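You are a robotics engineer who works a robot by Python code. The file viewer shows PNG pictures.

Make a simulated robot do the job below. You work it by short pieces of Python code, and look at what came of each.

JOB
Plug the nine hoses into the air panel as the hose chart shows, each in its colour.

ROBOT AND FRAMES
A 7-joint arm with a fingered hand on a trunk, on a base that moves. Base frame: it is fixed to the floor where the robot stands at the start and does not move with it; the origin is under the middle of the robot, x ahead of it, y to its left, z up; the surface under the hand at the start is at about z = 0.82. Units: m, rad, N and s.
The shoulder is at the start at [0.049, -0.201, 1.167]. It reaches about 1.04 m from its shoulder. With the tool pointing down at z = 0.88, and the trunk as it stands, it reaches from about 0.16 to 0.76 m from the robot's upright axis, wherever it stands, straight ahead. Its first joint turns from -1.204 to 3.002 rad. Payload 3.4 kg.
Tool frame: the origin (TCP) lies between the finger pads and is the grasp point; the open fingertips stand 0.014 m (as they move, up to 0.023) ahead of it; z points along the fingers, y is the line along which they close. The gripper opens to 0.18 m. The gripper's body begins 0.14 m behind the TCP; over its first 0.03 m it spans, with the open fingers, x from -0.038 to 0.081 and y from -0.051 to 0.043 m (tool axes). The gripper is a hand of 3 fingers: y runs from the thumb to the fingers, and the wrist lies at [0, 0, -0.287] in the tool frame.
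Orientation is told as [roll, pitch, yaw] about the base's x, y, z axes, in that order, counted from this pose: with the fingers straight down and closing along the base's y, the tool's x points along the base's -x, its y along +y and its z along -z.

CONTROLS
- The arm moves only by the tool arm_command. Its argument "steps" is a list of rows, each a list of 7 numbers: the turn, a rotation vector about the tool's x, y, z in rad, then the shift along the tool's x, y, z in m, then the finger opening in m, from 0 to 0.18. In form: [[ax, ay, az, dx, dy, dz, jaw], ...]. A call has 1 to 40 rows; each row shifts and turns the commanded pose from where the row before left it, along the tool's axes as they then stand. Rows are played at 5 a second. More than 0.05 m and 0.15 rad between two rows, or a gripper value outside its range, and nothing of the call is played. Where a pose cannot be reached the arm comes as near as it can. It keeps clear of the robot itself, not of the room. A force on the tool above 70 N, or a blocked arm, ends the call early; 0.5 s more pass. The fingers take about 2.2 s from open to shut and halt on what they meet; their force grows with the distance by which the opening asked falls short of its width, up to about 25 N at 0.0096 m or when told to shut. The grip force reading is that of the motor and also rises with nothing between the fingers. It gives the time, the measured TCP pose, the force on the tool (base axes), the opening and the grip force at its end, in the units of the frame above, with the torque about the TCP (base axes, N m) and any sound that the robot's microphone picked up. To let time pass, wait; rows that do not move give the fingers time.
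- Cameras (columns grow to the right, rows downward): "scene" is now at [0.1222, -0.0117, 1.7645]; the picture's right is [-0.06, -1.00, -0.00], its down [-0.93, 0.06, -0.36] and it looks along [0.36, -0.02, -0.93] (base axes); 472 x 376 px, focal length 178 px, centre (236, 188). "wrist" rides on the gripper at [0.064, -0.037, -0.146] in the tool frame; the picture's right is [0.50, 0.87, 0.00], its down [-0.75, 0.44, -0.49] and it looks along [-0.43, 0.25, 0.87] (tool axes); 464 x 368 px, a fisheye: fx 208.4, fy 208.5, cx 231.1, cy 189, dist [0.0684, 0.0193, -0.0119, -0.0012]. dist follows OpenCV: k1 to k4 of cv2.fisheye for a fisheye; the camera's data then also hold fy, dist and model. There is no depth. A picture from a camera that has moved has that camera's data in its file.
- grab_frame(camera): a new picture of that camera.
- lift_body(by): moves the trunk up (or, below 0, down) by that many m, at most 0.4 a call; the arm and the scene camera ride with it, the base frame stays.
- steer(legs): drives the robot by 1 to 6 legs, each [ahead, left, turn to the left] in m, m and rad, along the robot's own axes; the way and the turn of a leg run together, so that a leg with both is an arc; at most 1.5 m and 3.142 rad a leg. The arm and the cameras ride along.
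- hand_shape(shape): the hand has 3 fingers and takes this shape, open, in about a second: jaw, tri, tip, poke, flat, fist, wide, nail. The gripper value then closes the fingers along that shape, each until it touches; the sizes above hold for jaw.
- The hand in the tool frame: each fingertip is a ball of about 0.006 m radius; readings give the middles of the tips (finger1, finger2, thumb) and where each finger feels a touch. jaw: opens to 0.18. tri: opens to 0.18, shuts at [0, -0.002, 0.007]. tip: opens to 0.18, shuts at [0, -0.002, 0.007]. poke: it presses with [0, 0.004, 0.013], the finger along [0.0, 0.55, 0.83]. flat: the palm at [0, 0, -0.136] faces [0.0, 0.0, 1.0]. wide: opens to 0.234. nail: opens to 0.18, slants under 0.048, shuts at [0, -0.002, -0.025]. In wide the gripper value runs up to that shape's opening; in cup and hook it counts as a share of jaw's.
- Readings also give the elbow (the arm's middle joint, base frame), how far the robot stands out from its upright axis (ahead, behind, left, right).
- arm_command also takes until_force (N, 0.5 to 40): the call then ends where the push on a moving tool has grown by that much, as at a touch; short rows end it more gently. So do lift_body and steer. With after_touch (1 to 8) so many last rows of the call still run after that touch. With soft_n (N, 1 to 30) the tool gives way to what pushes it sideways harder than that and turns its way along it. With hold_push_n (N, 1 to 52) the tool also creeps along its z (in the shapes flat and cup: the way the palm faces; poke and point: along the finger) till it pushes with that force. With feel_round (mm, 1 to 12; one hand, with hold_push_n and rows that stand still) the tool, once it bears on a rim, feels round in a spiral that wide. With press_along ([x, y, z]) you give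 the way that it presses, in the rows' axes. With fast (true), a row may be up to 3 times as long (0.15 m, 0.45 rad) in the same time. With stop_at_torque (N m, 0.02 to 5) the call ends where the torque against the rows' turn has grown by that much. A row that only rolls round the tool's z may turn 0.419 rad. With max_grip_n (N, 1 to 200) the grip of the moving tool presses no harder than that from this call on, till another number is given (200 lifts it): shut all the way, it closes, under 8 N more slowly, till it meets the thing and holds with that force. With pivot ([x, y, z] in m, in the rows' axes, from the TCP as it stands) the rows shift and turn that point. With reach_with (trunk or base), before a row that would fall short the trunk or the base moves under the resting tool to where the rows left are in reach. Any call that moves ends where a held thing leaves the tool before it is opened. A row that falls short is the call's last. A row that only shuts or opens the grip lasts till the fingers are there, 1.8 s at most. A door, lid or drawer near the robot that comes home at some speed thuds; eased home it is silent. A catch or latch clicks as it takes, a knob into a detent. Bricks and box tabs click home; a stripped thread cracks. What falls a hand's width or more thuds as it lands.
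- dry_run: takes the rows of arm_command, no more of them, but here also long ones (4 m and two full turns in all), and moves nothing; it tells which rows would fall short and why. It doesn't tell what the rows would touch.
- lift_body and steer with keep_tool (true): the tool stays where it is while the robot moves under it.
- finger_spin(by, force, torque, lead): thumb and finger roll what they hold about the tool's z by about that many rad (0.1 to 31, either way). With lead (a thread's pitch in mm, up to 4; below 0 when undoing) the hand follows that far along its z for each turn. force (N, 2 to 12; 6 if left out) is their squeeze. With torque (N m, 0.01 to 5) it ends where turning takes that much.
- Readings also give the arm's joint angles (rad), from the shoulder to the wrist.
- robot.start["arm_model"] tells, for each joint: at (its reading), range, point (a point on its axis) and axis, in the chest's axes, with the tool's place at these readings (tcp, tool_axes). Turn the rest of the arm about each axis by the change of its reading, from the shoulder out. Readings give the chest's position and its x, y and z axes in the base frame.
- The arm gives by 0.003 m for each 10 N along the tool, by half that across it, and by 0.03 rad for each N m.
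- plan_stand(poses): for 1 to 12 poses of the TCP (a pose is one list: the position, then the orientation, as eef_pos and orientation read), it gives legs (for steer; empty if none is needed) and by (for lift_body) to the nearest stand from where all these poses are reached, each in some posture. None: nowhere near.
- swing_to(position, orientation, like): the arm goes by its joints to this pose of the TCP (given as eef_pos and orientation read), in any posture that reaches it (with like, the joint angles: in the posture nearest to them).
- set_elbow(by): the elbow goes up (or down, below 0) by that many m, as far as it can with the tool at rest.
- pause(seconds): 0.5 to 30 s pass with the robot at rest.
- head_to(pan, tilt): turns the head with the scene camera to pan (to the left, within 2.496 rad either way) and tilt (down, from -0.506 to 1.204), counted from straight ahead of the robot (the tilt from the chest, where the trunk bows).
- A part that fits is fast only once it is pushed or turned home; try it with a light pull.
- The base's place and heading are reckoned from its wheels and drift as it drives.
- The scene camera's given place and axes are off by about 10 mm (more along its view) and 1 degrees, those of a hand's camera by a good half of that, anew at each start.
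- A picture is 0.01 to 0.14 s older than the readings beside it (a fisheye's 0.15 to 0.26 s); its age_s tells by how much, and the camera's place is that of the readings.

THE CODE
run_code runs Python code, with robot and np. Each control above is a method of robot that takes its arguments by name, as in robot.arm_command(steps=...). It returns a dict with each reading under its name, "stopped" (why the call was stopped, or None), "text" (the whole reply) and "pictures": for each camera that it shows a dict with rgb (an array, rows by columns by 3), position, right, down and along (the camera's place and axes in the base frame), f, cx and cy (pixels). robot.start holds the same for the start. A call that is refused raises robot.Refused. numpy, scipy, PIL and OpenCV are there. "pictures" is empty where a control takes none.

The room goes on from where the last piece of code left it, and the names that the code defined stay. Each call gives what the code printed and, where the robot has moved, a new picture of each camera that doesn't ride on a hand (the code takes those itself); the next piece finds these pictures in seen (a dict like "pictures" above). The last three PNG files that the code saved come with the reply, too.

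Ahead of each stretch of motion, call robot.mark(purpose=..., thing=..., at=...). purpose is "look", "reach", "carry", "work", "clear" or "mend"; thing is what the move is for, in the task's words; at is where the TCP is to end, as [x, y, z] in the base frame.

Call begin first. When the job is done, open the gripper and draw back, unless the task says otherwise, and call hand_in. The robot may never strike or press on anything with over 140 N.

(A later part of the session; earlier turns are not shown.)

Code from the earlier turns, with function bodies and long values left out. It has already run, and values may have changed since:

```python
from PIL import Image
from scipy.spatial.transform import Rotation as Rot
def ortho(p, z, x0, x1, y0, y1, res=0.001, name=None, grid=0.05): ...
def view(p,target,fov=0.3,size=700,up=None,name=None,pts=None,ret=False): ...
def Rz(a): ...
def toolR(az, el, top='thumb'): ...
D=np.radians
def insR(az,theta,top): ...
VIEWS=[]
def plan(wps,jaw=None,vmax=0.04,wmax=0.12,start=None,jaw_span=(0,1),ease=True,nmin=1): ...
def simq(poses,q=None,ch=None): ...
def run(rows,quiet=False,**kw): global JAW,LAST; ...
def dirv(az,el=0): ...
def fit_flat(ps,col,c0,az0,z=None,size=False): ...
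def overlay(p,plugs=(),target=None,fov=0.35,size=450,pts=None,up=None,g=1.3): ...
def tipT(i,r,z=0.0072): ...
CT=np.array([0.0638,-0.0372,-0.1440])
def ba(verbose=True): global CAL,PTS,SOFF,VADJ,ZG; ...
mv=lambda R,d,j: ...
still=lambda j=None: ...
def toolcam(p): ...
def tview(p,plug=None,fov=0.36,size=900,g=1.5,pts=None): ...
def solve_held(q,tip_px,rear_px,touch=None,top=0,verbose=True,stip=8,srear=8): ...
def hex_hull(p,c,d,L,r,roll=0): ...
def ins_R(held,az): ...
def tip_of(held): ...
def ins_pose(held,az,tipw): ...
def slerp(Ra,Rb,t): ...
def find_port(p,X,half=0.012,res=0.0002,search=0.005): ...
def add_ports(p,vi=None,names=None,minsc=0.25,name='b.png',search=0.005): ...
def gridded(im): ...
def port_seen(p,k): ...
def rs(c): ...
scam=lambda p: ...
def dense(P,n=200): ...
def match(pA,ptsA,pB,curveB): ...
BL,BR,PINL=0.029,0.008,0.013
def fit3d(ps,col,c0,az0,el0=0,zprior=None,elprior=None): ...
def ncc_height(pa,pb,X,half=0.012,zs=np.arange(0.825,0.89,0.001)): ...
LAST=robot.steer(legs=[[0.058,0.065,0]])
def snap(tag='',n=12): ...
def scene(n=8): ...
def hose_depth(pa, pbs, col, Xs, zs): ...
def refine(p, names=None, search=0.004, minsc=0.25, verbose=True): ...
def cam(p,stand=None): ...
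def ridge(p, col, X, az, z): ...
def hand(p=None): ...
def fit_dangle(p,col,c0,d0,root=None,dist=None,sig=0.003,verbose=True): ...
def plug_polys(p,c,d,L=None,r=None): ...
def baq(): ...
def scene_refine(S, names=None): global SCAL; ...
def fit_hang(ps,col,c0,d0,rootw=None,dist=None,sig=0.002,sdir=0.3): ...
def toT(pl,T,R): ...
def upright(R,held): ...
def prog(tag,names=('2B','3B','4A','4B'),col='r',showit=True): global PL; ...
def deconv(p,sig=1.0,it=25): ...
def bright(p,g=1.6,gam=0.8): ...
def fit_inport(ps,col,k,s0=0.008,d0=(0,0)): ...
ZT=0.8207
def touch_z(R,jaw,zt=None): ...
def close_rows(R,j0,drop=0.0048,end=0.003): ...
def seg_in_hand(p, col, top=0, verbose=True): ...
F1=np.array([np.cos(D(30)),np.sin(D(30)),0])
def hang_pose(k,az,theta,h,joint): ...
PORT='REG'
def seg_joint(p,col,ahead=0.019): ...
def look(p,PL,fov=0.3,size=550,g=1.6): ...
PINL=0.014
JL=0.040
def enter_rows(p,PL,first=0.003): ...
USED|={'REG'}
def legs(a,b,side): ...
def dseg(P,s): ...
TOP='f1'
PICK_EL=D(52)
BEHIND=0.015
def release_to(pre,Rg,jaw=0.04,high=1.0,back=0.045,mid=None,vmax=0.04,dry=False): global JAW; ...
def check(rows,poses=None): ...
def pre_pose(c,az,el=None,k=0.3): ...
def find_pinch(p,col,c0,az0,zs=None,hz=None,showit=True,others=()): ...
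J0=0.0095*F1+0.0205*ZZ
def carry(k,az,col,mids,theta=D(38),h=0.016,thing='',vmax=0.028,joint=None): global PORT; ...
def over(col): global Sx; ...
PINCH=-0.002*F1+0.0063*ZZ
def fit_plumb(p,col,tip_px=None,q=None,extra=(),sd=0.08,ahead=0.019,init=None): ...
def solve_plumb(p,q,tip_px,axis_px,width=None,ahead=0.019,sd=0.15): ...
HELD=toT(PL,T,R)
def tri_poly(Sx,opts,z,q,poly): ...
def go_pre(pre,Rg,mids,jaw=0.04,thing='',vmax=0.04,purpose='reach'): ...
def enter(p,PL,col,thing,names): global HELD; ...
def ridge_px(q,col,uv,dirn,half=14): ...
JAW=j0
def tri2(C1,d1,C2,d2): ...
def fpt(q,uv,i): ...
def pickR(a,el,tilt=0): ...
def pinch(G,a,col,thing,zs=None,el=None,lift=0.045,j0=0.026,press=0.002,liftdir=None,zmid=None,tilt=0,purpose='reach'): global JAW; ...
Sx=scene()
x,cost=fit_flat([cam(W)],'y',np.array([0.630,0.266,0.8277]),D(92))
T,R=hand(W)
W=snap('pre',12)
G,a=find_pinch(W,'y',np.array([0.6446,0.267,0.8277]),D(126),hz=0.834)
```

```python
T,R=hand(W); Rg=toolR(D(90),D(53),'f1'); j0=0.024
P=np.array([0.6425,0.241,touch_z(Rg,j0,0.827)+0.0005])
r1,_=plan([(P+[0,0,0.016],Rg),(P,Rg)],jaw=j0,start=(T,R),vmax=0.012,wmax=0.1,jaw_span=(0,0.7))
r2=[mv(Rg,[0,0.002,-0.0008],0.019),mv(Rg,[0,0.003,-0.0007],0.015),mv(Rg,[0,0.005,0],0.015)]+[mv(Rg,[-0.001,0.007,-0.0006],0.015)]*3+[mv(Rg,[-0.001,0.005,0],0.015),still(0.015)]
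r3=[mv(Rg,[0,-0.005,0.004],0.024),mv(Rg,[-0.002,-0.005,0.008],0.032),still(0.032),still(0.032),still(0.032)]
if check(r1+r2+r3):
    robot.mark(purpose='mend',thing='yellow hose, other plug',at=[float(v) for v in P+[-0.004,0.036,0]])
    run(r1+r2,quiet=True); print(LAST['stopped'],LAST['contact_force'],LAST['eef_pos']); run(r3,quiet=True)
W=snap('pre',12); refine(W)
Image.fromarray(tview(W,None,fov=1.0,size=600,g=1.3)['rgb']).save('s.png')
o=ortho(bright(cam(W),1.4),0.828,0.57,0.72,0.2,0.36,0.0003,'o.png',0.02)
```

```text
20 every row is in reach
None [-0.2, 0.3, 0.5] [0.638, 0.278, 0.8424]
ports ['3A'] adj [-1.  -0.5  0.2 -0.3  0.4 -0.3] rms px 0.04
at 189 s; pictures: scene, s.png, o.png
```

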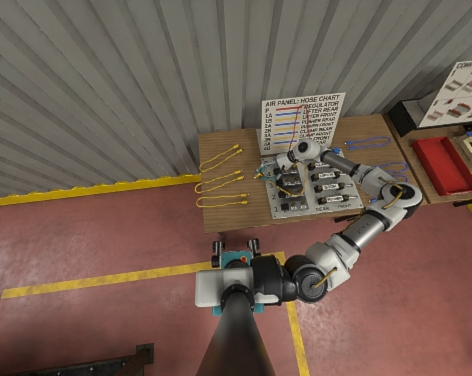

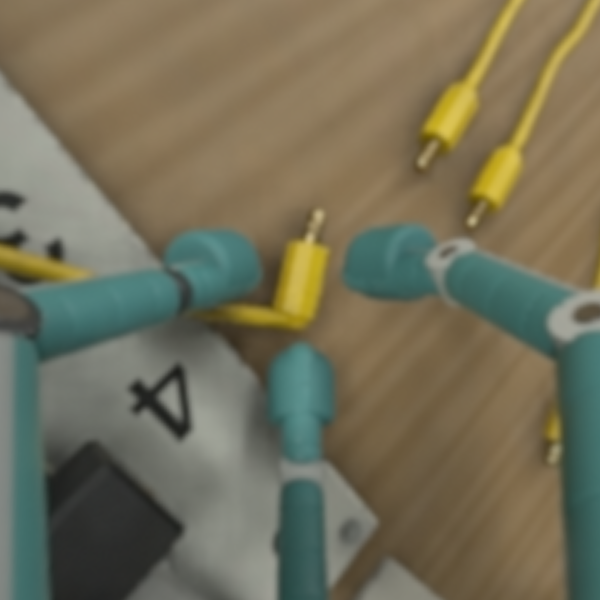

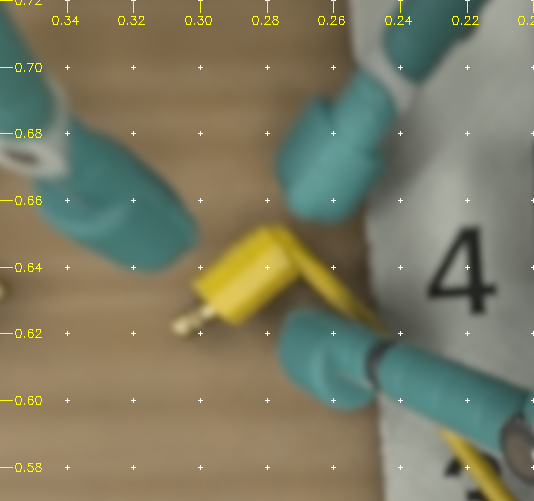

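```python
def set_top(t):
    global TOP,F1,J0,PINCH
    TOP=t; a={'f1':D(30),'thumb':D(270),'f2':D(150)}[t]; F1=np.array([np.cos(a),np.sin(a),0]); J0=F1*0.0095+[0,0,0.0205]; PINCH=F1*-0.002+[0,0,0.0063]
def hang_pose(k,az,theta,h,joint):
    R=insR(az,theta,TOP); return PTS[k]+[0,0,h+JL]-R@joint,R
def pinch(G,a,col,thing,zs=None,el=None,lift=0.045,j0=0.026,press=0.002,liftdir=None,zmid=None,tilt=0,purpose='reach',sweep=None):
    global JAW
    T,R=hand(); el=el or PICK_EL; Rg=pickR(a,el,tilt); P=np.array(G,float); zs=ZT if zs is None else zs
    l=np.cross([0,0,1.],dirv(a)); P=P-l*(Rg[:,2]@l)*0.006
    low=min((Rg@tipT(i,j0/2+0.0063,0.007))[2] for i in (0,1,2))
    P[2]=(zs+0.0073 if zmid is None else zmid)-low
    r1,_=plan([(P+[0,0,0.018],Rg),(P+[0,0,0.003],Rg)],jaw=j0,start=(T,R),vmax=0.014,wmax=0.1,jaw_span=(0,0.8))
    r1+=[mv(Rg,[0,0,-0.003],j0)]
    if sweep is None: r1+=[mv(Rg,[0,0,-press],j0),still(j0)]+close_rows(Rg,j0)
    else:
        s=np.array(sweep,float)
        r1+=[mv(Rg,s*[0.35,0.35,0.2],j0-0.001),mv(Rg,s*[0.35,0.35,0.5],j0-0.003),mv(Rg,s*[0.3,0.3,0.3]-[0,0,press+0.001],j0-0.005),still(j0-0.005)]+close_rows(Rg,j0-0.005,drop=0.0038)
    if not check(r1): return False
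    robot.mark(purpose=purpose,thing=thing,at=[float(v) for v in P])
    run(r1,quiet=True); print(LAST['stopped'],'w',LAST['gripper_width'],'grip',LAST['grasp_force'],'F',LAST['contact_force'])
    if LAST['stopped'] or LAST['gripper_width']<0.004: return False
    v=np.array(liftdir if liftdir is not None else [0,0,1.])*lift
    robot.mark(purpose='carry',thing=thing,at=[float(x) for x in P+v])
    run([mv(Rg,v*w,JAW) for w in (0.15,0.33,0.34,0.18)]+[still(),still()],quiet=True); print(LAST['stopped'],'w',LAST['gripper_width'],'grip',LAST['grasp_force'],LAST['fingertips'],LAST['joint angles'])
    W=snap('lifted')
    Image.fromarray(tview(W,fov=0.9,size=500,g=1.3)['rgb']).save('a.png'); return True
set_top('thumb'); T,R=hand(W)
Rg=toolR(D(48),PICK_EL,'thumb'); pre=np.array([0.6365,0.2645,0.834])+Rg@(CT*0.22); print(pre,T)
def spin_wps(Ra,Rb,sign,pts):
    # like slerp, but the roll about the tool's z goes the given way round
    za,zb=Ra[:,2],Rb[:,2]; ax=np.cross(za,zb); ang=np.arctan2(np.linalg.norm(ax),za@zb); ax=ax/(np.linalg.norm(ax)+1e-12)
    M=(Rot.from_rotvec(ax*ang).as_matrix()@Ra).T@Rb; roll=np.arctan2(M[1,0],M[0,0])
    if sign and np.sign(roll)!=sign: roll+=sign*2*np.pi
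    print('roll',round(roll,2))
    return [(np.array(m[:3],float),Rot.from_rotvec(ax*ang*m[3]).as_matrix()@Ra@Rz(roll*m[3])) for m in pts]
wps=spin_wps(R,Rg,-1,[(0.63,0.275,0.905,0.12),(0.625,0.28,0.93,0.35),(0.62,0.275,0.93,0.6),(0.62,0.262,0.905,0.88),(*pre,1.0)])
rows,poses=plan(wps,jaw=0.036,start=(T,R),vmax=0.03,wmax=0.145); check(rows,poses)
q1=simq(poses)[-1][0]; pk=(pre,Rg)
for azi in (-45,-25,-5):
    pe,Re=hang_pose('SR',D(azi),D(38),0.016,J0)
    _,p3=plan([(np.array([0.61,0.24,0.96]),slerp(pk[1],Re,0.15)),(np.array([0.545,0.14,1.0]),slerp(pk[1],Re,0.5)),(np.array([0.525,0.03,0.99]),slerp(pk[1],Re,0.85)),(pe,Re)],start=pk)
    q3=simq(p3,q=q1); print(azi,q3[-1][0].round(2),round(max(e for _,e in q3),4))
print([ (np.array(p[0])+p[1]@CT).round(3).tolist() for p in poses[::3]])
```

```text
[0.63819523 0.24540627 0.86400275] [0.63558875 0.26640694 0.85421287]
roll -3.6
27 every row is in reach | model: end [ 1.28  1.33 -1.35  1.99 -1.57  0.81 -0.25] err 0.0000
-45 [ 1.66  1.65 -1.35  2.36 -2.09  1.64 -1.71] 0.0
-25 [ 1.44  1.88 -1.2   2.35 -1.96  1.24 -2.14] 0.0
-5 [ 1.35  2.04 -1.25  2.24 -1.68  0.89 -2.74] 0.0
[[0.568, 0.209, 0.997], [0.549, 0.198, 1.022], [0.543, 0.181, 1.021], [0.551, 0.162, 1.012], [0.567, 0.147, 1.006], [0.588, 0.137, 1.008], [0.61, 0.138, 1.017], [0.624, 0.146, 1.021], [0.638, 0.156, 1.012]]
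at 189 s; pictures: scene
```

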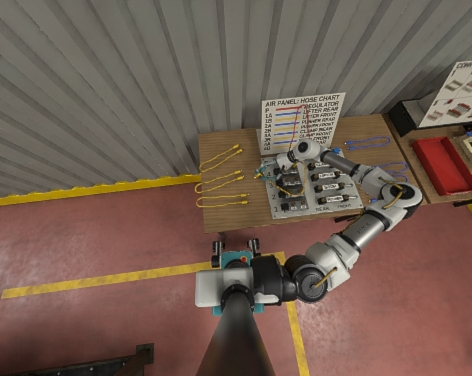

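```python
robot.mark(purpose='mend',thing='yellow hose, other plug',at=[float(v) for v in pre])
run(rows+[still(0.036)]*3,quiet=True); print(LAST['stopped'],LAST['eef_pos'],LAST['joint angles'])
W=snap('pre',12); refine(W)
Image.fromarray(tview(W,None,fov=1.0,size=600,g=1.3)['rgb']).save('s.png')
def find_pinch(p,col,c0,az0,zs=None,hz=None,showit=True,others=(),haz=None):
    zs=ZT if zs is None else zs; z=zs+0.007; q=cam(p)
    x,cost=fit_flat([q,*others],col,c0,az0,z=z); c=np.array([x[0],x[1],z]); d=dirv(x[2]); J=c-d*(JL-PINL-BL/2)
    a=x[2] if haz is None else haz; hz=hz if hz is not None else zs+0.0055; pts=[J]
    for i in range(4):
        X=pts[-1]-dirv(a)*(0.012 if i==0 else 0.006); X[2]=hz; X=ridge(q,col,X,a,hz)
        if np.linalg.norm(X)<0.1: print('hose hidden at',i); X=pts[-1]-dirv(a)*0.006
        pts.append(X); v=pts[0]-X; a=np.arctan2(v[1],v[0]) if i>0 else a
    pts=np.array(pts); v=pts[0]-pts[-1]; a=np.arctan2(v[1],v[0]); G=pts[2]+dirv(a)*((J-pts[2])@dirv(a)-BEHIND-0.0045)
    print('plug',c.round(4),'az %.0f hose az %.0f'%(np.degrees(x[2]),np.degrees(a)),'pinch',G.round(4),'cost',round(cost,1))
    if showit:
        l=np.cross([0,0,1.],dirv(a)); f=[(G+s*l*0.016-dirv(a)*0.003+[0,0,0.002],0.0064) for s in(1,-1)]
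        Image.fromarray(overlay(q,[(c,d)],target=G,fov=0.6,size=560,pts=[(X,0.001) for X in pts]+[(G,0.003)]+f,g=1.2)).save('a.png')
    return G,a
G,a=find_pinch(W,'y',np.array([0.641,0.286,0.8277]),D(128),hz=0.829,haz=D(45))
```

```text
None [0.6384, 0.2482, 0.8679] [1.909, 1.293, -2.049, 2.012, -1.515, 0.665, -0.201]
ports ['2A', '3A', '4A'] adj [-0.2  0.2  0.3  0.1  0.1 -0. ] rms px 0.07
plug [0.639  0.2854 0.8277] az 128 hose az 47 pinch [0.6337 0.2613 0.829 ] cost 16.7
at 196 s; pictures: scene, s.png, a.png
```

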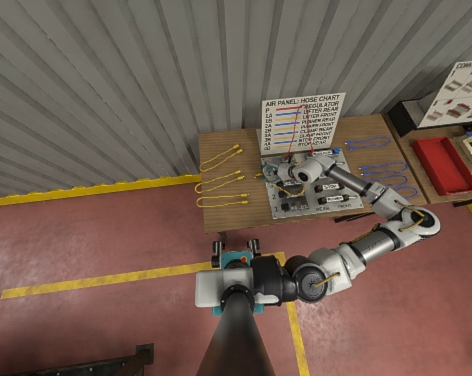

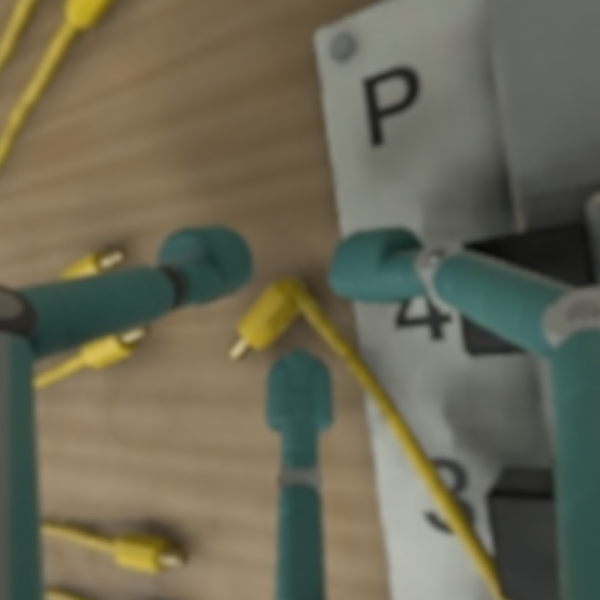

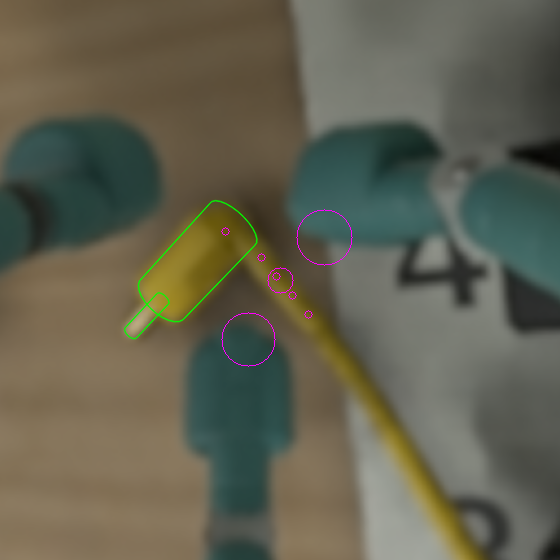

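```python
G2=G+0.0015*dirv(D(135))+0.001*dirv(D(45))
pinch(G2,D(41),'y','yellow hose, other plug',zs=0.8265,el=D(55),j0=0.023,press=0.002,sweep=[-0.008,0.0085,-0.0058])
```

```text
17 every row is in reach
None w 0.0157 grip 4.7 F [-0.1, -2.7, 13.6]
None w 0.0006 grip 25.1 [[0.0046, 0.0044, 0.0054], [-0.0048, 0.004, 0.0054], [0.0005, -0.0018, 0.0059]] [1.932, 1.234, -2.004, 2.098, -1.682, 0.764, 0.182]
at 216 s; pictures: scene, a.png
```

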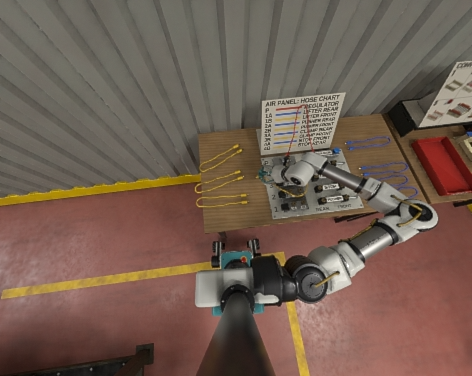

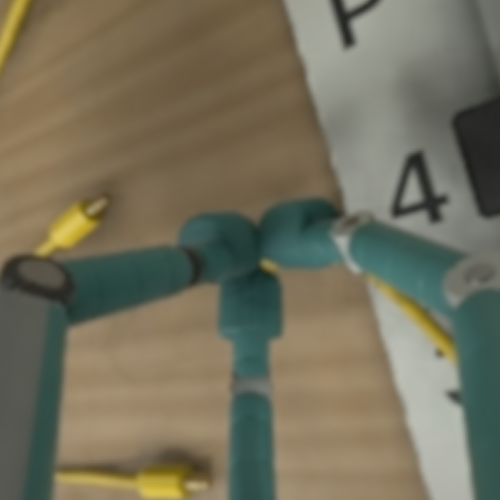

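```python
T,R=hand(); robot.mark(purpose='mend',thing='yellow hose, other plug',at=[float(v) for v in T])
W0_=snap('missed',8)
Image.fromarray(np.hstack([tview(W0_,None,fov=1.0,size=600,g=1.3)['rgb'],view(bright(cam(scene()),1.2),[0.6,0.2,0.87],0.4,600,up=[1,0,0])])).save('s.png'); print(LAST['text'])
```

```text
clock: 215.8
eef_pos: [0.6245, 0.27, 0.8736]
orientation: [-0.611, -0.019, 2.285]
contact_force: [-0.5, -0.1, 0.0]
mean force: [-0.07, -0.28, -0.08]
wrist_torque: [0.01, -0.01, 0.0]
gripper_width: 0.0006
grasp_force: 25.1
shape: jaw
fingertips: [[0.0046, 0.0044, 0.0054], [-0.0048, 0.004, 0.0054], [0.0005, -0.0018, 0.0059]]
joint angles: [1.932, 1.234, -2.004, 2.098, -1.682, 0.764, 0.182]
elbow: [0.2958, -0.1167, 1.1903]
joints allow a turn about the tool's z of: [2.793, -3.142]
trunk travel left (down, up): [-0.274, 0.269]
robot x, y, heading: [0.0934, 0.4391, -0.001]
stands out: [0.549, 0.289, 0.27, 0.639]
chest position: [0.1278, 0.4321, 1.1646]
chest axes: [[0.9948, -0.0012, -0.1022], [0.0017, 1.0, 0.0052], [0.1022, -0.0053, 0.9947]]
head pan, tilt: [-0.065, 1.201]
at 216 s; pictures: s.png
```

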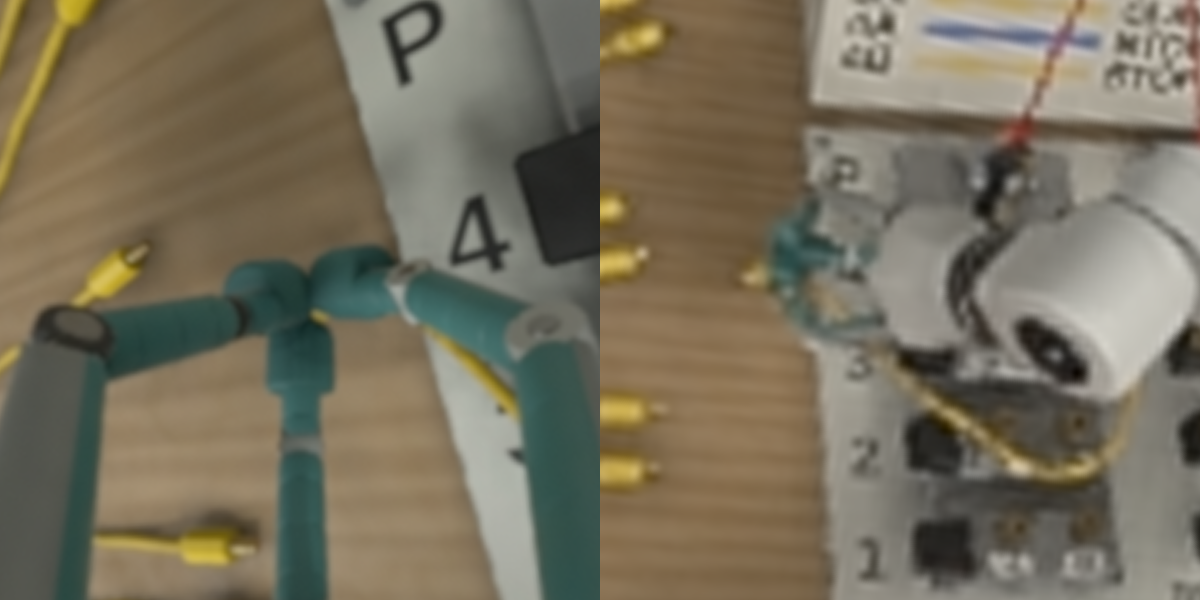

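```python
run([still(0.036),still(0.036),still(0.036)],quiet=True); print(LAST['stopped'],LAST['gripper_width'],LAST['fingertips'],LAST['clock'])
W=snap('pre',12); refine(W)
Image.fromarray(tview(W,None,fov=1.0,size=600,g=1.3)['rgb']).save('s.png')
o=ortho(bright(cam(W),1.4),0.828,0.55,0.70,0.18,0.34,0.0003,'o.png',0.02)
```

```text
None 0.0358 [[0.0209, 0.0113, 0.007], [-0.0213, 0.0116, 0.007], [0.0001, -0.0241, 0.0068]] 217.2
ports ['2A', '3A', '4A'] adj [ 0.1  0.7  0.4  0.3 -0.1  0.6] rms px 0.12
at 217 s; pictures: scene, s.png, o.png
```

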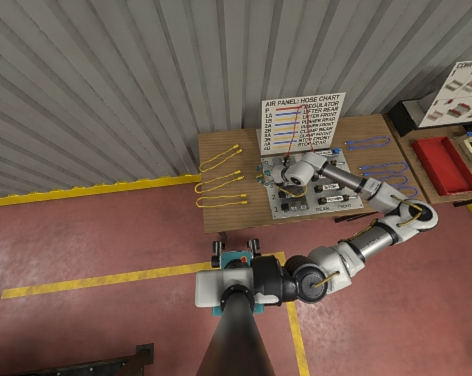

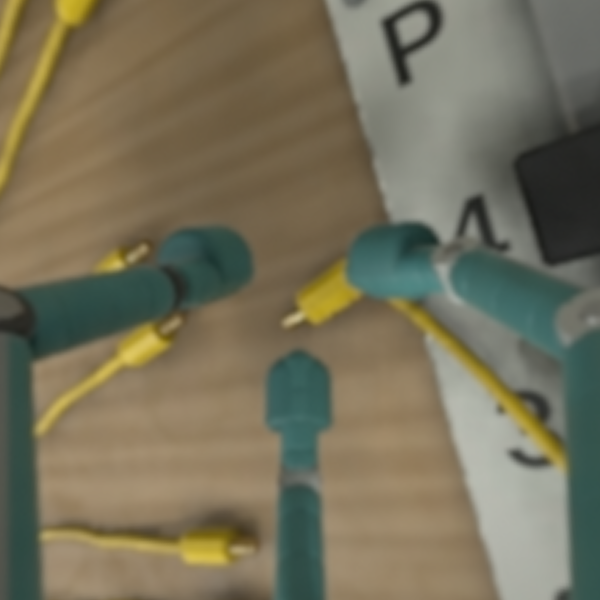

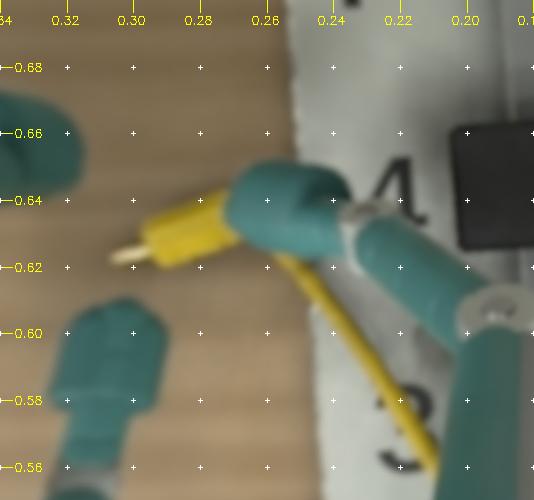

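```python
T,R=hand(W); Rg=pickR(D(45),D(53),D(-18)); pre=np.array([0.6225,0.2565,0.835])+Rg@(CT*0.17); print(pre,T)
rows,poses=plan([(pre,Rg)],start=(T,R),vmax=0.012,wmax=0.09)
if check(rows):
    robot.mark(purpose='mend',thing='yellow hose, other plug',at=[float(v) for v in pre]); run(rows+[still()]*3,quiet=True); print(LAST['stopped'],LAST['eef_pos'],LAST['joint angles'])
W=snap('pre',12); refine(W)
G,a=find_pinch(W,'y',np.array([0.631,0.282,0.8277]),D(108),hz=0.8295,haz=D(47))
o=ortho(bright(cam(W),1.4),0.8275,0.56,0.68,0.2,0.32,0.0002,'o.png',0.02)
```

```text
[0.61784423 0.24746355 0.86056493] [0.62560764 0.2698658  0.87384481]
6 every row is in reach
None [0.617, 0.2494, 0.8608] [1.923, 1.265, -2.018, 2.297, -2.192, 0.843, 0.393]
ports ['2A', '3A', '4A'] adj [ 0.5 -0.   0.4 -0.2  0.1  0.5] rms px 0.11
plug [0.6311 0.2785 0.8277] az 108 hose az 48 pinch [0.6228 0.2521 0.8295] cost 20.2
at 219 s; pictures: scene, a.png, o.png
```

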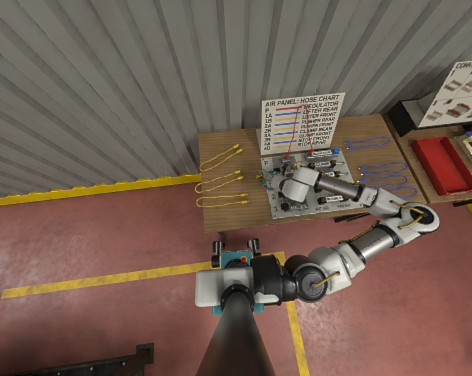

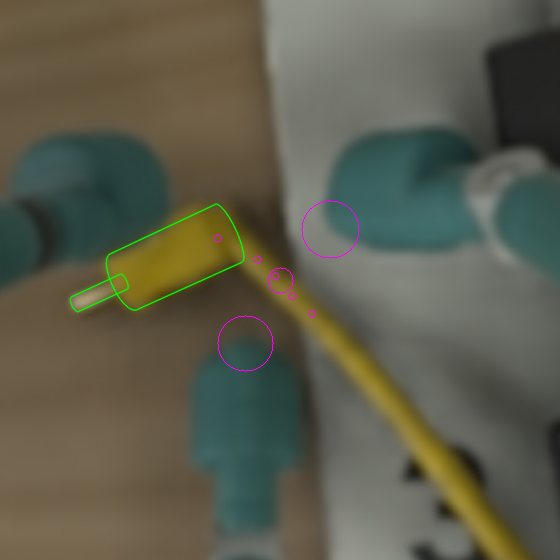

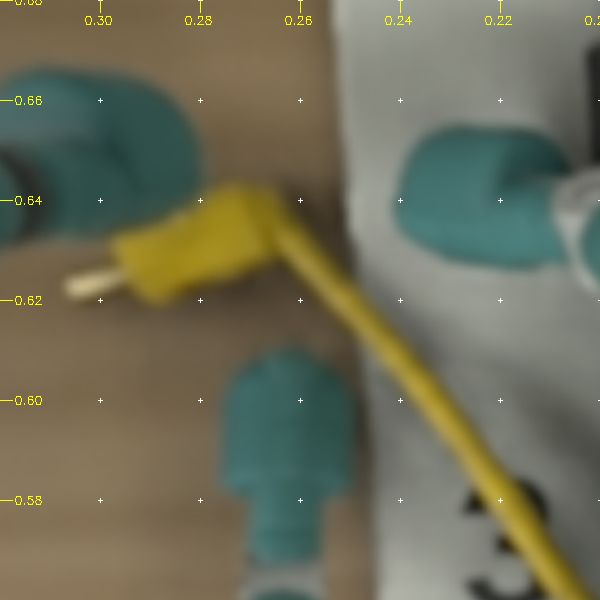

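```python
Vs=[v for v in VIEWS if v.get('tag')=='pre']; Wa_,Wb_=Vs[-2],Vs[-1]
Xs=[ridge(cam(Wb_),'y',G-dirv(a)*s+[0,0,0],a,0.8295) for s in (0,0.008,0.016,0.03,0.05)]
_=hose_depth(cam(Wb_),[cam(Wa_)],'y',Xs,np.linspace(0.82,0.86,161))
print((np.array(cam(Wa_)['position'])-cam(Wb_)['position']).round(3))
```

```text
[0.6214 0.2502 0.8361] 0.57
[0.6164 0.2473 0.829 ] 0.91
[0.6104 0.2408 0.8317] 0.86
[0.5994 0.2312 0.8352] 0.88
[0.585  0.2165 0.8478] 0.99
[ 0.043 -0.012 -0.   ]
at 219 s; pictures: none, as the robot has not moved
```

```python
def lowz(R,j): return min((R@tipT(i,j/2+0.0063,0.007))[2] for i in (0,1,2))
def pinch(G,a,col,thing,zs=None,el=None,lift=0.045,j0=0.026,z0=0.0056,z1=0.0042,liftdir=None,zmid=None,tilt=0,purpose='reach'):
    # z0, z1: height of the lowest tip's middle over the surface at the start and end of closing
    global JAW
    T,R=hand(); el=el or PICK_EL; Rg=pickR(a,el,tilt); P=np.array(G,float); zs=ZT if zs is None else zs
    l=np.cross([0,0,1.],dirv(a)); pair=[i for i in range(3) if (tipT(i,1,0)@F1)<0]
    mid=Rg@(tipT(pair[0],0.0098,0.007)+tipT(pair[1],0.0098,0.007))/2; P=P-l*(mid@l)
    za,zb=(zs+z0,zs+z1) if zmid is None else (zmid,zmid)
    P[2]=za-lowz(Rg,j0)
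    r1,_=plan([(P+[0,0,0.018],Rg),(P+[0,0,0.003],Rg)],jaw=j0,start=(T,R),vmax=0.014,wmax=0.1)
    for i,r in enumerate(r1): r[6]=j0
    r1+=[mv(Rg,[0,0,-0.003],j0),still(j0)]
    js=np.linspace(j0,0.007,5); zz=np.linspace(za,zb,5)-np.array([lowz(Rg,j) for j in js])
    r1+=[mv(Rg,[0,0,zz[i+1]-zz[i]],js[i+1]) for i in range(4)]+[still(0.003)]*2
    if not check(r1): return False
    robot.mark(purpose=purpose,thing=thing,at=[float(v) for v in P])
    run(r1,quiet=True); print(LAST['stopped'],'w',LAST['gripper_width'],'grip',LAST['grasp_force'],'F',LAST['contact_force'],LAST['fingertips'],LAST['clock'])
    if LAST['stopped'] or LAST['gripper_width']<0.004 or LAST['grasp_force']<9: return False
    v=np.array(liftdir if liftdir is not None else [0,0,1.])*lift
    robot.mark(purpose='carry',thing=thing,at=[float(x) for x in P+v])
    run([mv(Rg,v*w,JAW) for w in (0.15,0.33,0.34,0.18)]+[still(),still()],quiet=True); print(LAST['stopped'],'w',LAST['gripper_width'],'grip',LAST['grasp_force'],LAST['fingertips'],LAST['joint angles'])
    W=snap('lifted')
    Image.fromarray(tview(W,fov=0.9,size=500,g=1.3)['rgb']).save('a.png'); return True
pinch(G+0.0005*dirv(a),D(47),'y','yellow hose, other plug',el=D(53),j0=0.024,z0=0.0064,z1=0.0054,tilt=D(-17))
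```

```text
10 every row is in reach
None w 0.0136 grip 25.1 F [0.3, 0.6, 4.2] [[0.006, 0.0006, 0.0038], [-0.0071, 0.0017, 0.0038], [-0.0002, -0.0057, 0.0052]] 221.4
None w 0.0136 grip 25.0 [[0.006, 0.0006, 0.0038], [-0.0071, 0.0017, 0.0038], [0.0001, -0.006, 0.0032]] [2.033, 1.272, -2.058, 2.276, -2.049, 0.822, 0.276]
at 223 s; pictures: scene, a.png
```

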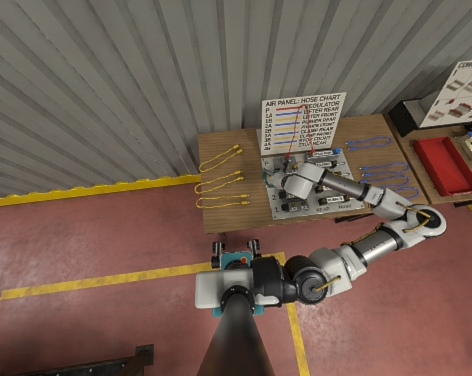

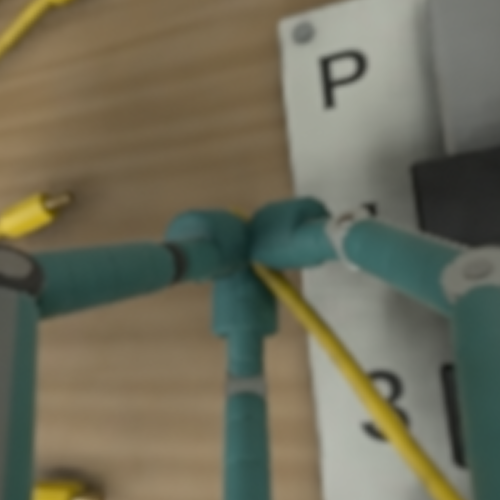

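```python
def turn_report(R,Re,fr=(0,0.25,0.5,0.75,1)):
    h=-(J0-PINCH)/np.linalg.norm(J0-PINCH)
    for t in fr:
        M=slerp(R,Re,t); b=-M[:,2]; e=M@h; c=M@CT
        print('t %.2f body az %4.0f el %3.0f | hose exit az %4.0f el %3.0f | cam'%(t,np.degrees(np.arctan2(b[1],b[0])),np.degrees(np.arcsin(b[2])),np.degrees(np.arctan2(e[1],e[0])),np.degrees(np.arcsin(e[2]))),c.round(2))
T,R=hand()
for azi in (-45,-30):
    turn_report(R,insR(D(azi),D(38),TOP)); print()
```

```text
t 0.00 body az -154 el  50 | hose exit az -137 el  13 | cam [-0.02 -0.06  0.15]
t 0.25 body az -163 el  61 | hose exit az -125 el  31 | cam [-0.01 -0.    0.16]
t 0.50 body az  173 el  66 | hose exit az -115 el  49 | cam [-0.    0.05  0.15]
t 0.75 body az  147 el  62 | hose exit az -106 el  69 | cam [-0.01  0.1   0.13]
t 1.00 body az  135 el  52 | hose exit az  -45 el  89 | cam [-0.04  0.13  0.09]

t 0.00 body az -154 el  50 | hose exit az -137 el  13 | cam [-0.02 -0.06  0.15]
t 0.25 body az -162 el  59 | hose exit az -123 el  30 | cam [-0.01 -0.    0.16]
t 0.50 body az  180 el  63 | hose exit az -111 el  49 | cam [-0.02  0.05  0.15]
t 0.75 body az  160 el  60 | hose exit az -100 el  69 | cam [-0.04  0.09  0.13]
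t 1.00 body az  150 el  52 | hose exit az  -30 el  89 | cam [-0.07  0.11  0.09]
at 223 s; pictures: none, as the robot has not moved
```

```python
W_=carry('SR',D(-40),'y',[(0.605,0.235,0.97,0.3),(0.56,0.14,1.015,0.68),(0.532,0.03,1.0,0.92)],thing='yellow hose to STOP REAR')
```

```text
21 every row is in reach | model: end [ 1.79  1.71 -1.45  2.37 -2.06  1.59 -1.83] err 0.0000
None w 0.0133 grip 24.9 F [0.4, 0.05, -0.26]
ports ['1B', '2B', 'PR', 'SR', 'LR', 'CR', 'PF', 'SF', 'CF'] adj [ 0.3  0.3  0.6 -1.3 -2.2  1.6] rms px 0.17
at 228 s; pictures: scene, s.png
```

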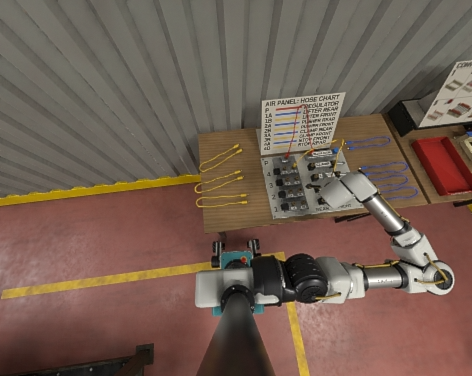

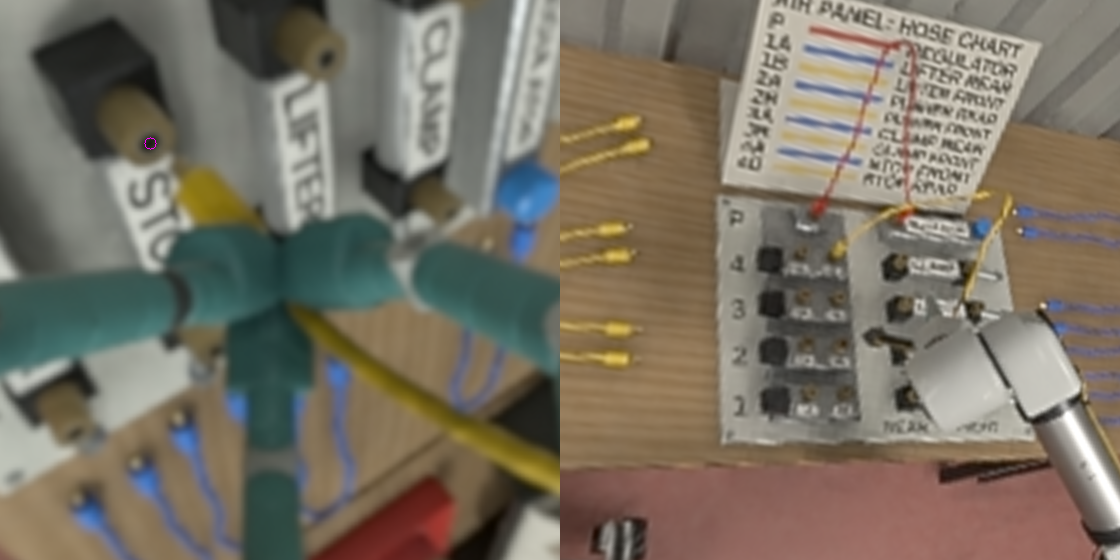

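```python
PL=fit_plumb(W_,'y'); q=look(W_,PL)
```

```text
joint in hand [ -0.2 -11.8  20.8] dir [ 0.061 -0.017 -0.998] tip-port [ 2.5  0.9 16.5] 3.82
at 228 s; pictures: a.png
```

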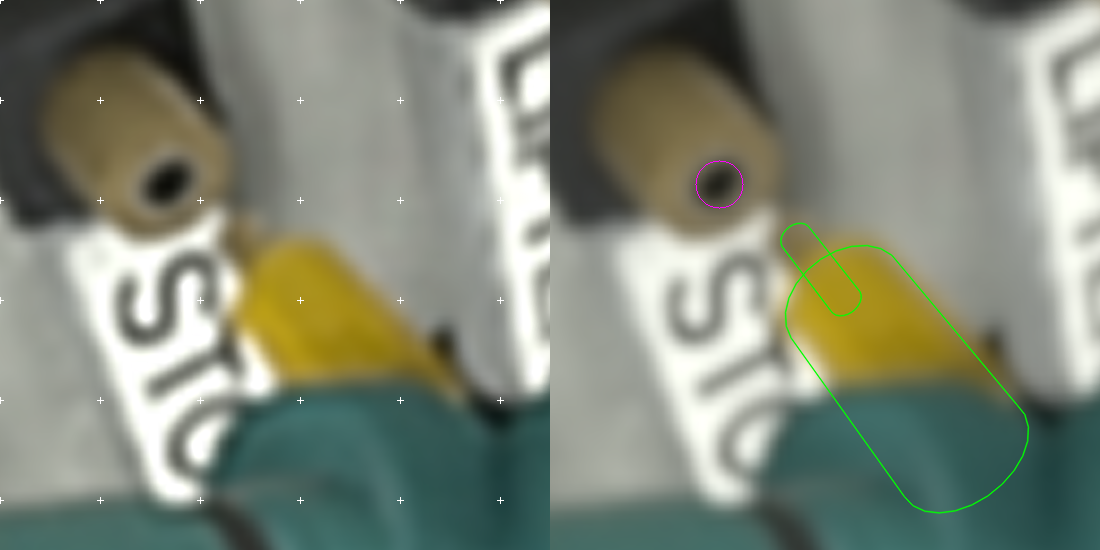

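```python
PL=solve_plumb(W_,q,(239,233),(342,345))
W=enter(W_,PL,'y','yellow hose plug into STOP REAR',['1B','2B','PR','LR','CR','PF','SF','CF'])
```

```text
joint in hand [  1.7 -10.7  20.4] dir [-0.028  0.048 -0.998] tip-port [ 0.6  4.6 17.5]
None [0.0, -0.32, 3.55] 0.0133 25.2
if rigid: tip-port [ 0.4 -0.  -2.2]
at 231 s; pictures: scene, a.png
```

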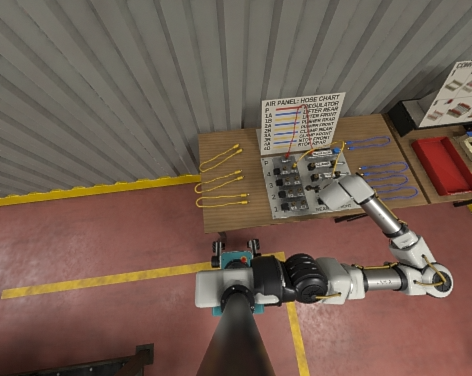

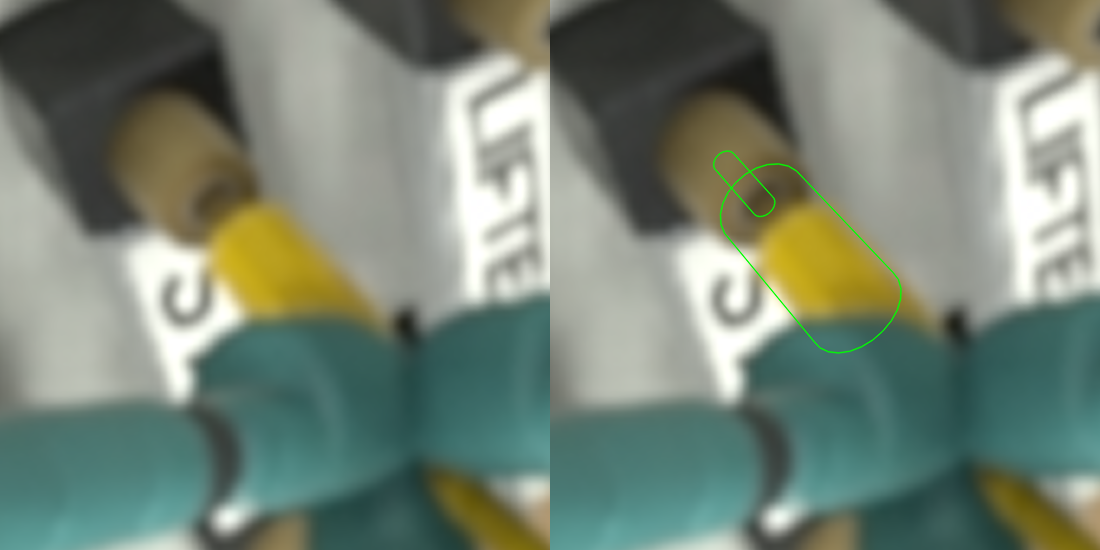

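```python
def push(p,col,names,n=11,uf=21,lat=None):
    T,R=hand(p); d=R@HELD[1]; lat=d[:2]*0.038 if lat is None else np.array(lat)
    rows=[mv(R,[lat[0]/3,lat[1]/3,-0.0013],JAW)]*3+[mv(R,[0,0,-0.002],JAW)]*(n-1)
    run(rows+[still(),still()],quiet=True,until_force=uf); print(LAST['stopped'],LAST.get('mean force'),LAST['contact_force'],LAST['gripper_width'],LAST['grasp_force'],'HEARD',LAST.get('heard'))
    if LAST.get('heard')=='snap': USED.add(PORT)
    return prog(PORT+' push',names=names,col=col)
W=push(W,'y',['1B','2B','PR','LR','CR','PF','SF','CF'])
```

```text
None [-7.66, 0.06, 20.96] [-7.6, -0.3, 20.0] 0.0139 25.1 HEARD None
if rigid: tip-port [ -3.2   2.3 -17.8]
at 234 s; pictures: scene, a.png
```

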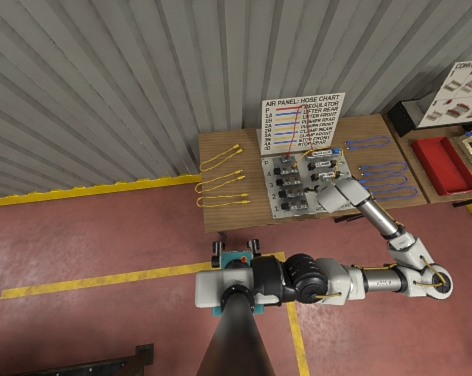

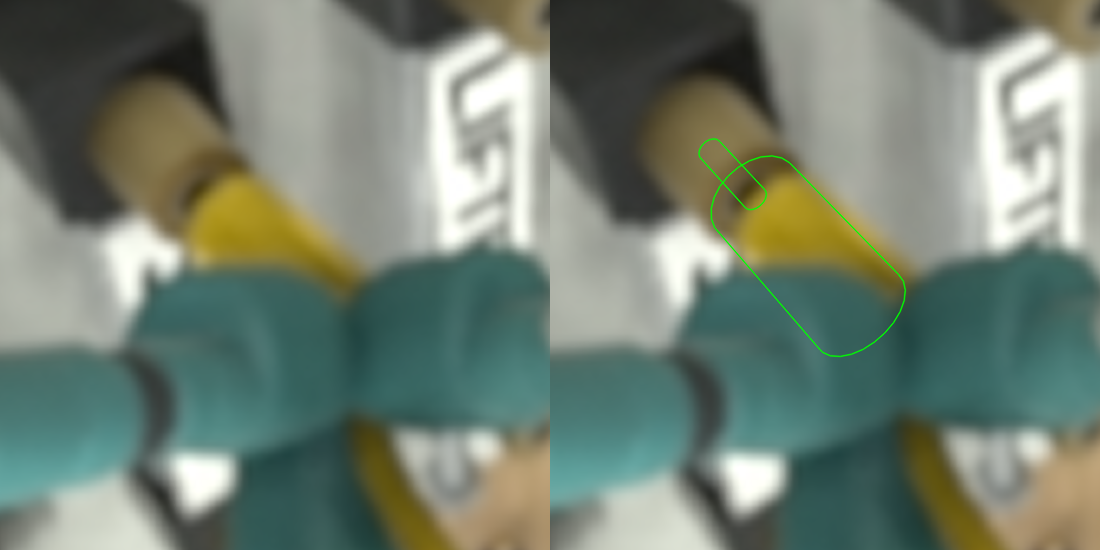

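```python
T,R=hand(W); print('pinch-port',((T+R@PINCH-PTS[PORT])*1000).round(1),'J0-port',((T+R@J0-PTS[PORT])*1000).round(1),LAST['fingertips'])
try: print(fit_inport(W,'y'))
except Exception as e: print(e)
Image.fromarray(tview(W,None,fov=0.6,size=600,g=1.4,pts=[(R.T@(PTS[PORT]+[0,0,h]-T),0.001) for h in (0,0.01,0.02,0.03,0.04,0.05)])['rgb']).save('s.png')
```

```text
pinch-port [-3.  -1.3 41.1] J0-port [-2.9 -1.3 22.8] [[0.004, 0.0045, 0.0038], [-0.006, 0.0024, 0.0042], [0.0004, -0.0028, 0.0017]]
fit_inport() missing 1 required positional argument: 'k'
at 234 s; pictures: s.png
```

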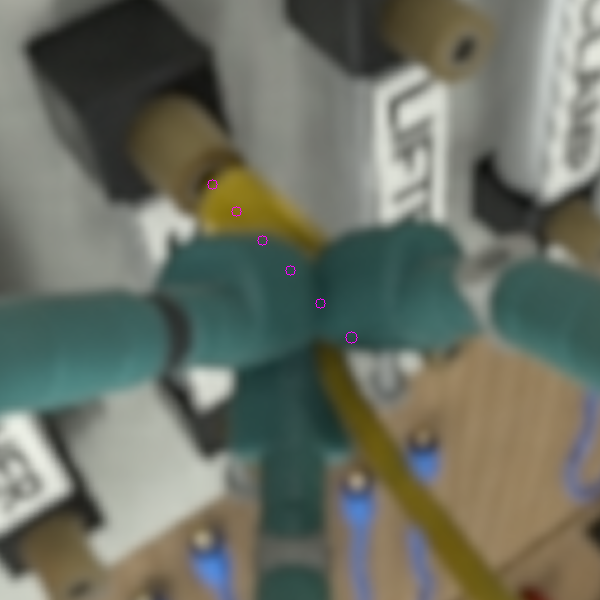

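```python
run([mv(R,[0.0005,0,0.002],JAW),mv(R,[0.001,0,0.002],JAW),mv(R,[0.001,0,0.001],JAW),still(),still()],quiet=True); print(LAST['stopped'],LAST.get('mean force'),LAST['eef_pos'],LAST['gripper_width'])
W=prog('ease',names=['1B','2B','PR','LR','CR','PF','SF','CF'],col='y'); T,R=hand(W); print('pinch-port',((T+R@PINCH-PTS[PORT])*1000).round(1))
fit_inport([cam(W)],'y','SR')
```

```text
None [-8.65, 1.32, 13.47] [0.5215, -0.0254, 0.9282] 0.0117
if rigid: tip-port [ -1.4   3.1 -17.1]
pinch-port [-0.6 -0.7 41.7]
SR stands out 5.7 mm dir [-0.01 -0.03 -1.  ] 2.9
at 236 s; pictures: scene, a.png
```

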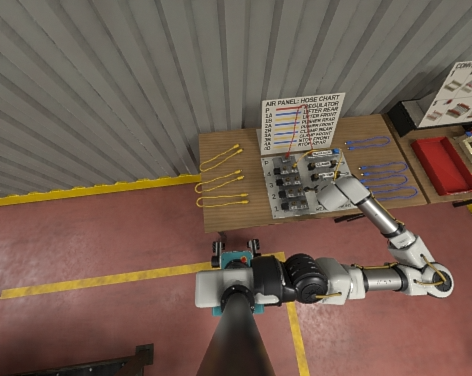

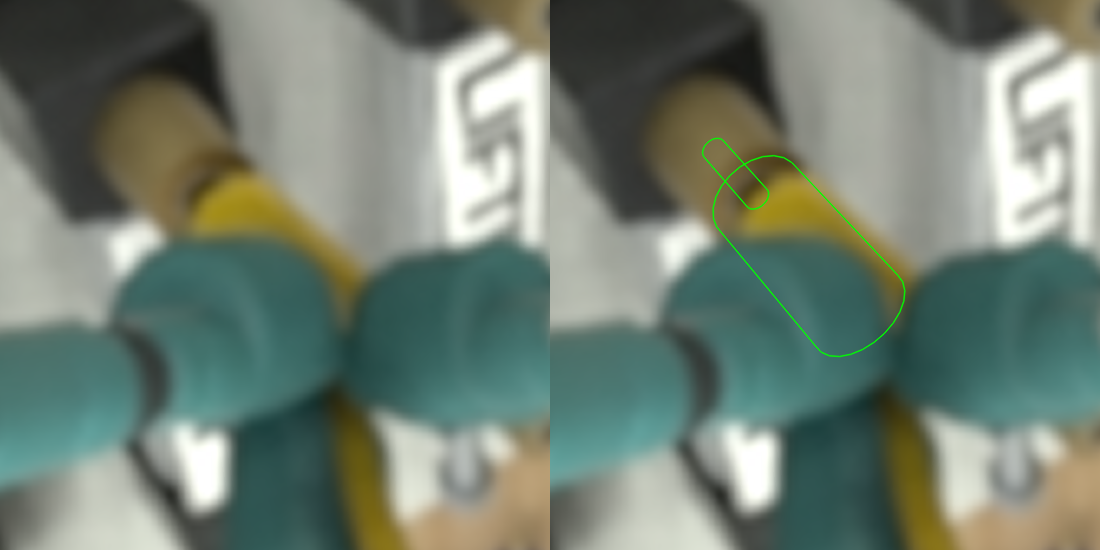

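```python
def regrip_push(k,out,az,col,names,theta=D(4),uf=20):
    global JAW,HELD
    T,R=hand(); Rv=insR(az,theta,TOP); Pp=PTS[k]
    pg=Pp+[0,0,out+0.0135]-Rv@np.array([0,0,0.0065])
    robot.mark(purpose='mend',thing='hose plug at '+k,at=[float(v) for v in pg])
    F=np.array(LAST.get('mean force') or LAST['contact_force']); off=np.array([F[0]*0.00015,F[1]*0.00015,F[2]*0.0003])
    r1=[mv(R,off+[0,0,0.001],0.02),mv(R,[0,0,0.002],0.036)]; JAW=0.036
    r2,poses=plan([(pg+[0,0,0.018],slerp(R,Rv,0.75)),(pg,Rv)],start=(T+[0,0,0.003],R),vmax=0.008,wmax=0.12)
    if not check(r1+r2): return
    run(r1+r2+[still()]*2,quiet=True); print(LAST['stopped'],LAST.get('mean force'))
    W=snap('regrip',10); refine(W,names,verbose=False); T,R=hand(W); print('axis-port',((T+R@np.array([0,0,0.0065])-Pp)*1000).round(1))
    Image.fromarray(tview(W,None,fov=0.6,size=500,g=1.4,pts=[(R.T@(Pp+[0,0,h]-T),0.001) for h in (0,0.01,0.02,0.03)])['rgb']).save('a.png'); return W
W=regrip_push('SR',0.0057,D(-40),'y',['1B','2B','PR','LR','CR','PF','SF','CF'])
```

```text
11 every row is in reach
None [-0.13, 0.21, -0.35]
axis-port [ 3.2 -2.5 18.6]
at 239 s; pictures: scene, a.png
```

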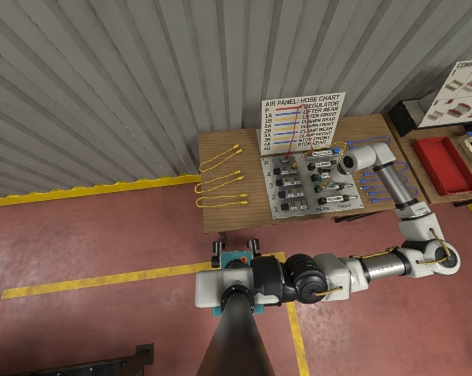

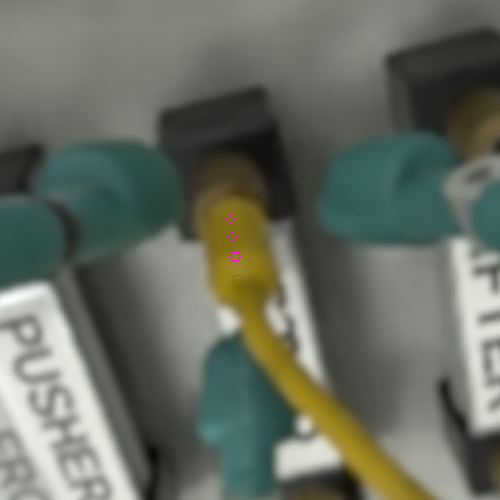

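```python
def grip_push(W,k,col,names,uf=20):
    global HELD
    T,R=hand(W); e=PTS[k]-(T+R@np.array([0,0,0.0065])); e[2]=0
    robot.mark(purpose='work',thing='hose plug into '+k,at=[float(v) for v in T+e-[0,0,0.006]])
    run([mv(R,e*0.6,0.028),mv(R,e*0.4,0.02),still(0.008),still(0.008)],quiet=True); print(LAST['stopped'],LAST['contact_force'],LAST['gripper_width'],LAST['grasp_force'],LAST.get('heard'))
    run([mv(R,[0,0,-0.002],JAW)]*8+[still()]*2,quiet=True,until_force=uf); print(LAST['stopped'],LAST['contact_force'],LAST['gripper_width'],LAST['grasp_force'],'HEARD',LAST.get('heard'))
    if LAST.get('heard')=='snap': USED.add(k)
    W=snap('pushed',10); refine(W,names,verbose=False); T,R=hand(W); print('axis-port',((T+R@np.array([0,0,0.0065])-PTS[k])*1000).round(1))
    Image.fromarray(tview(W,None,fov=0.6,size=500,g=1.4,pts=[(R.T@(PTS[k]+[0,0,h]-T),0.001) for h in (0,0.01,0.02,0.03)])['rgb']).save('a.png'); return W
W=grip_push(W,'SR','y',['1B','2B','PR','LR','CR','PF','SF','CF'])
```

```text
None [1.0, -1.0, -2.0] 0.0165 21.8 None
None [-0.2, -3.5, 12.9] 0.0172 24.4 HEARD snap
axis-port [0.8 0.4 9.2]
at 243 s; pictures: scene, a.png
```

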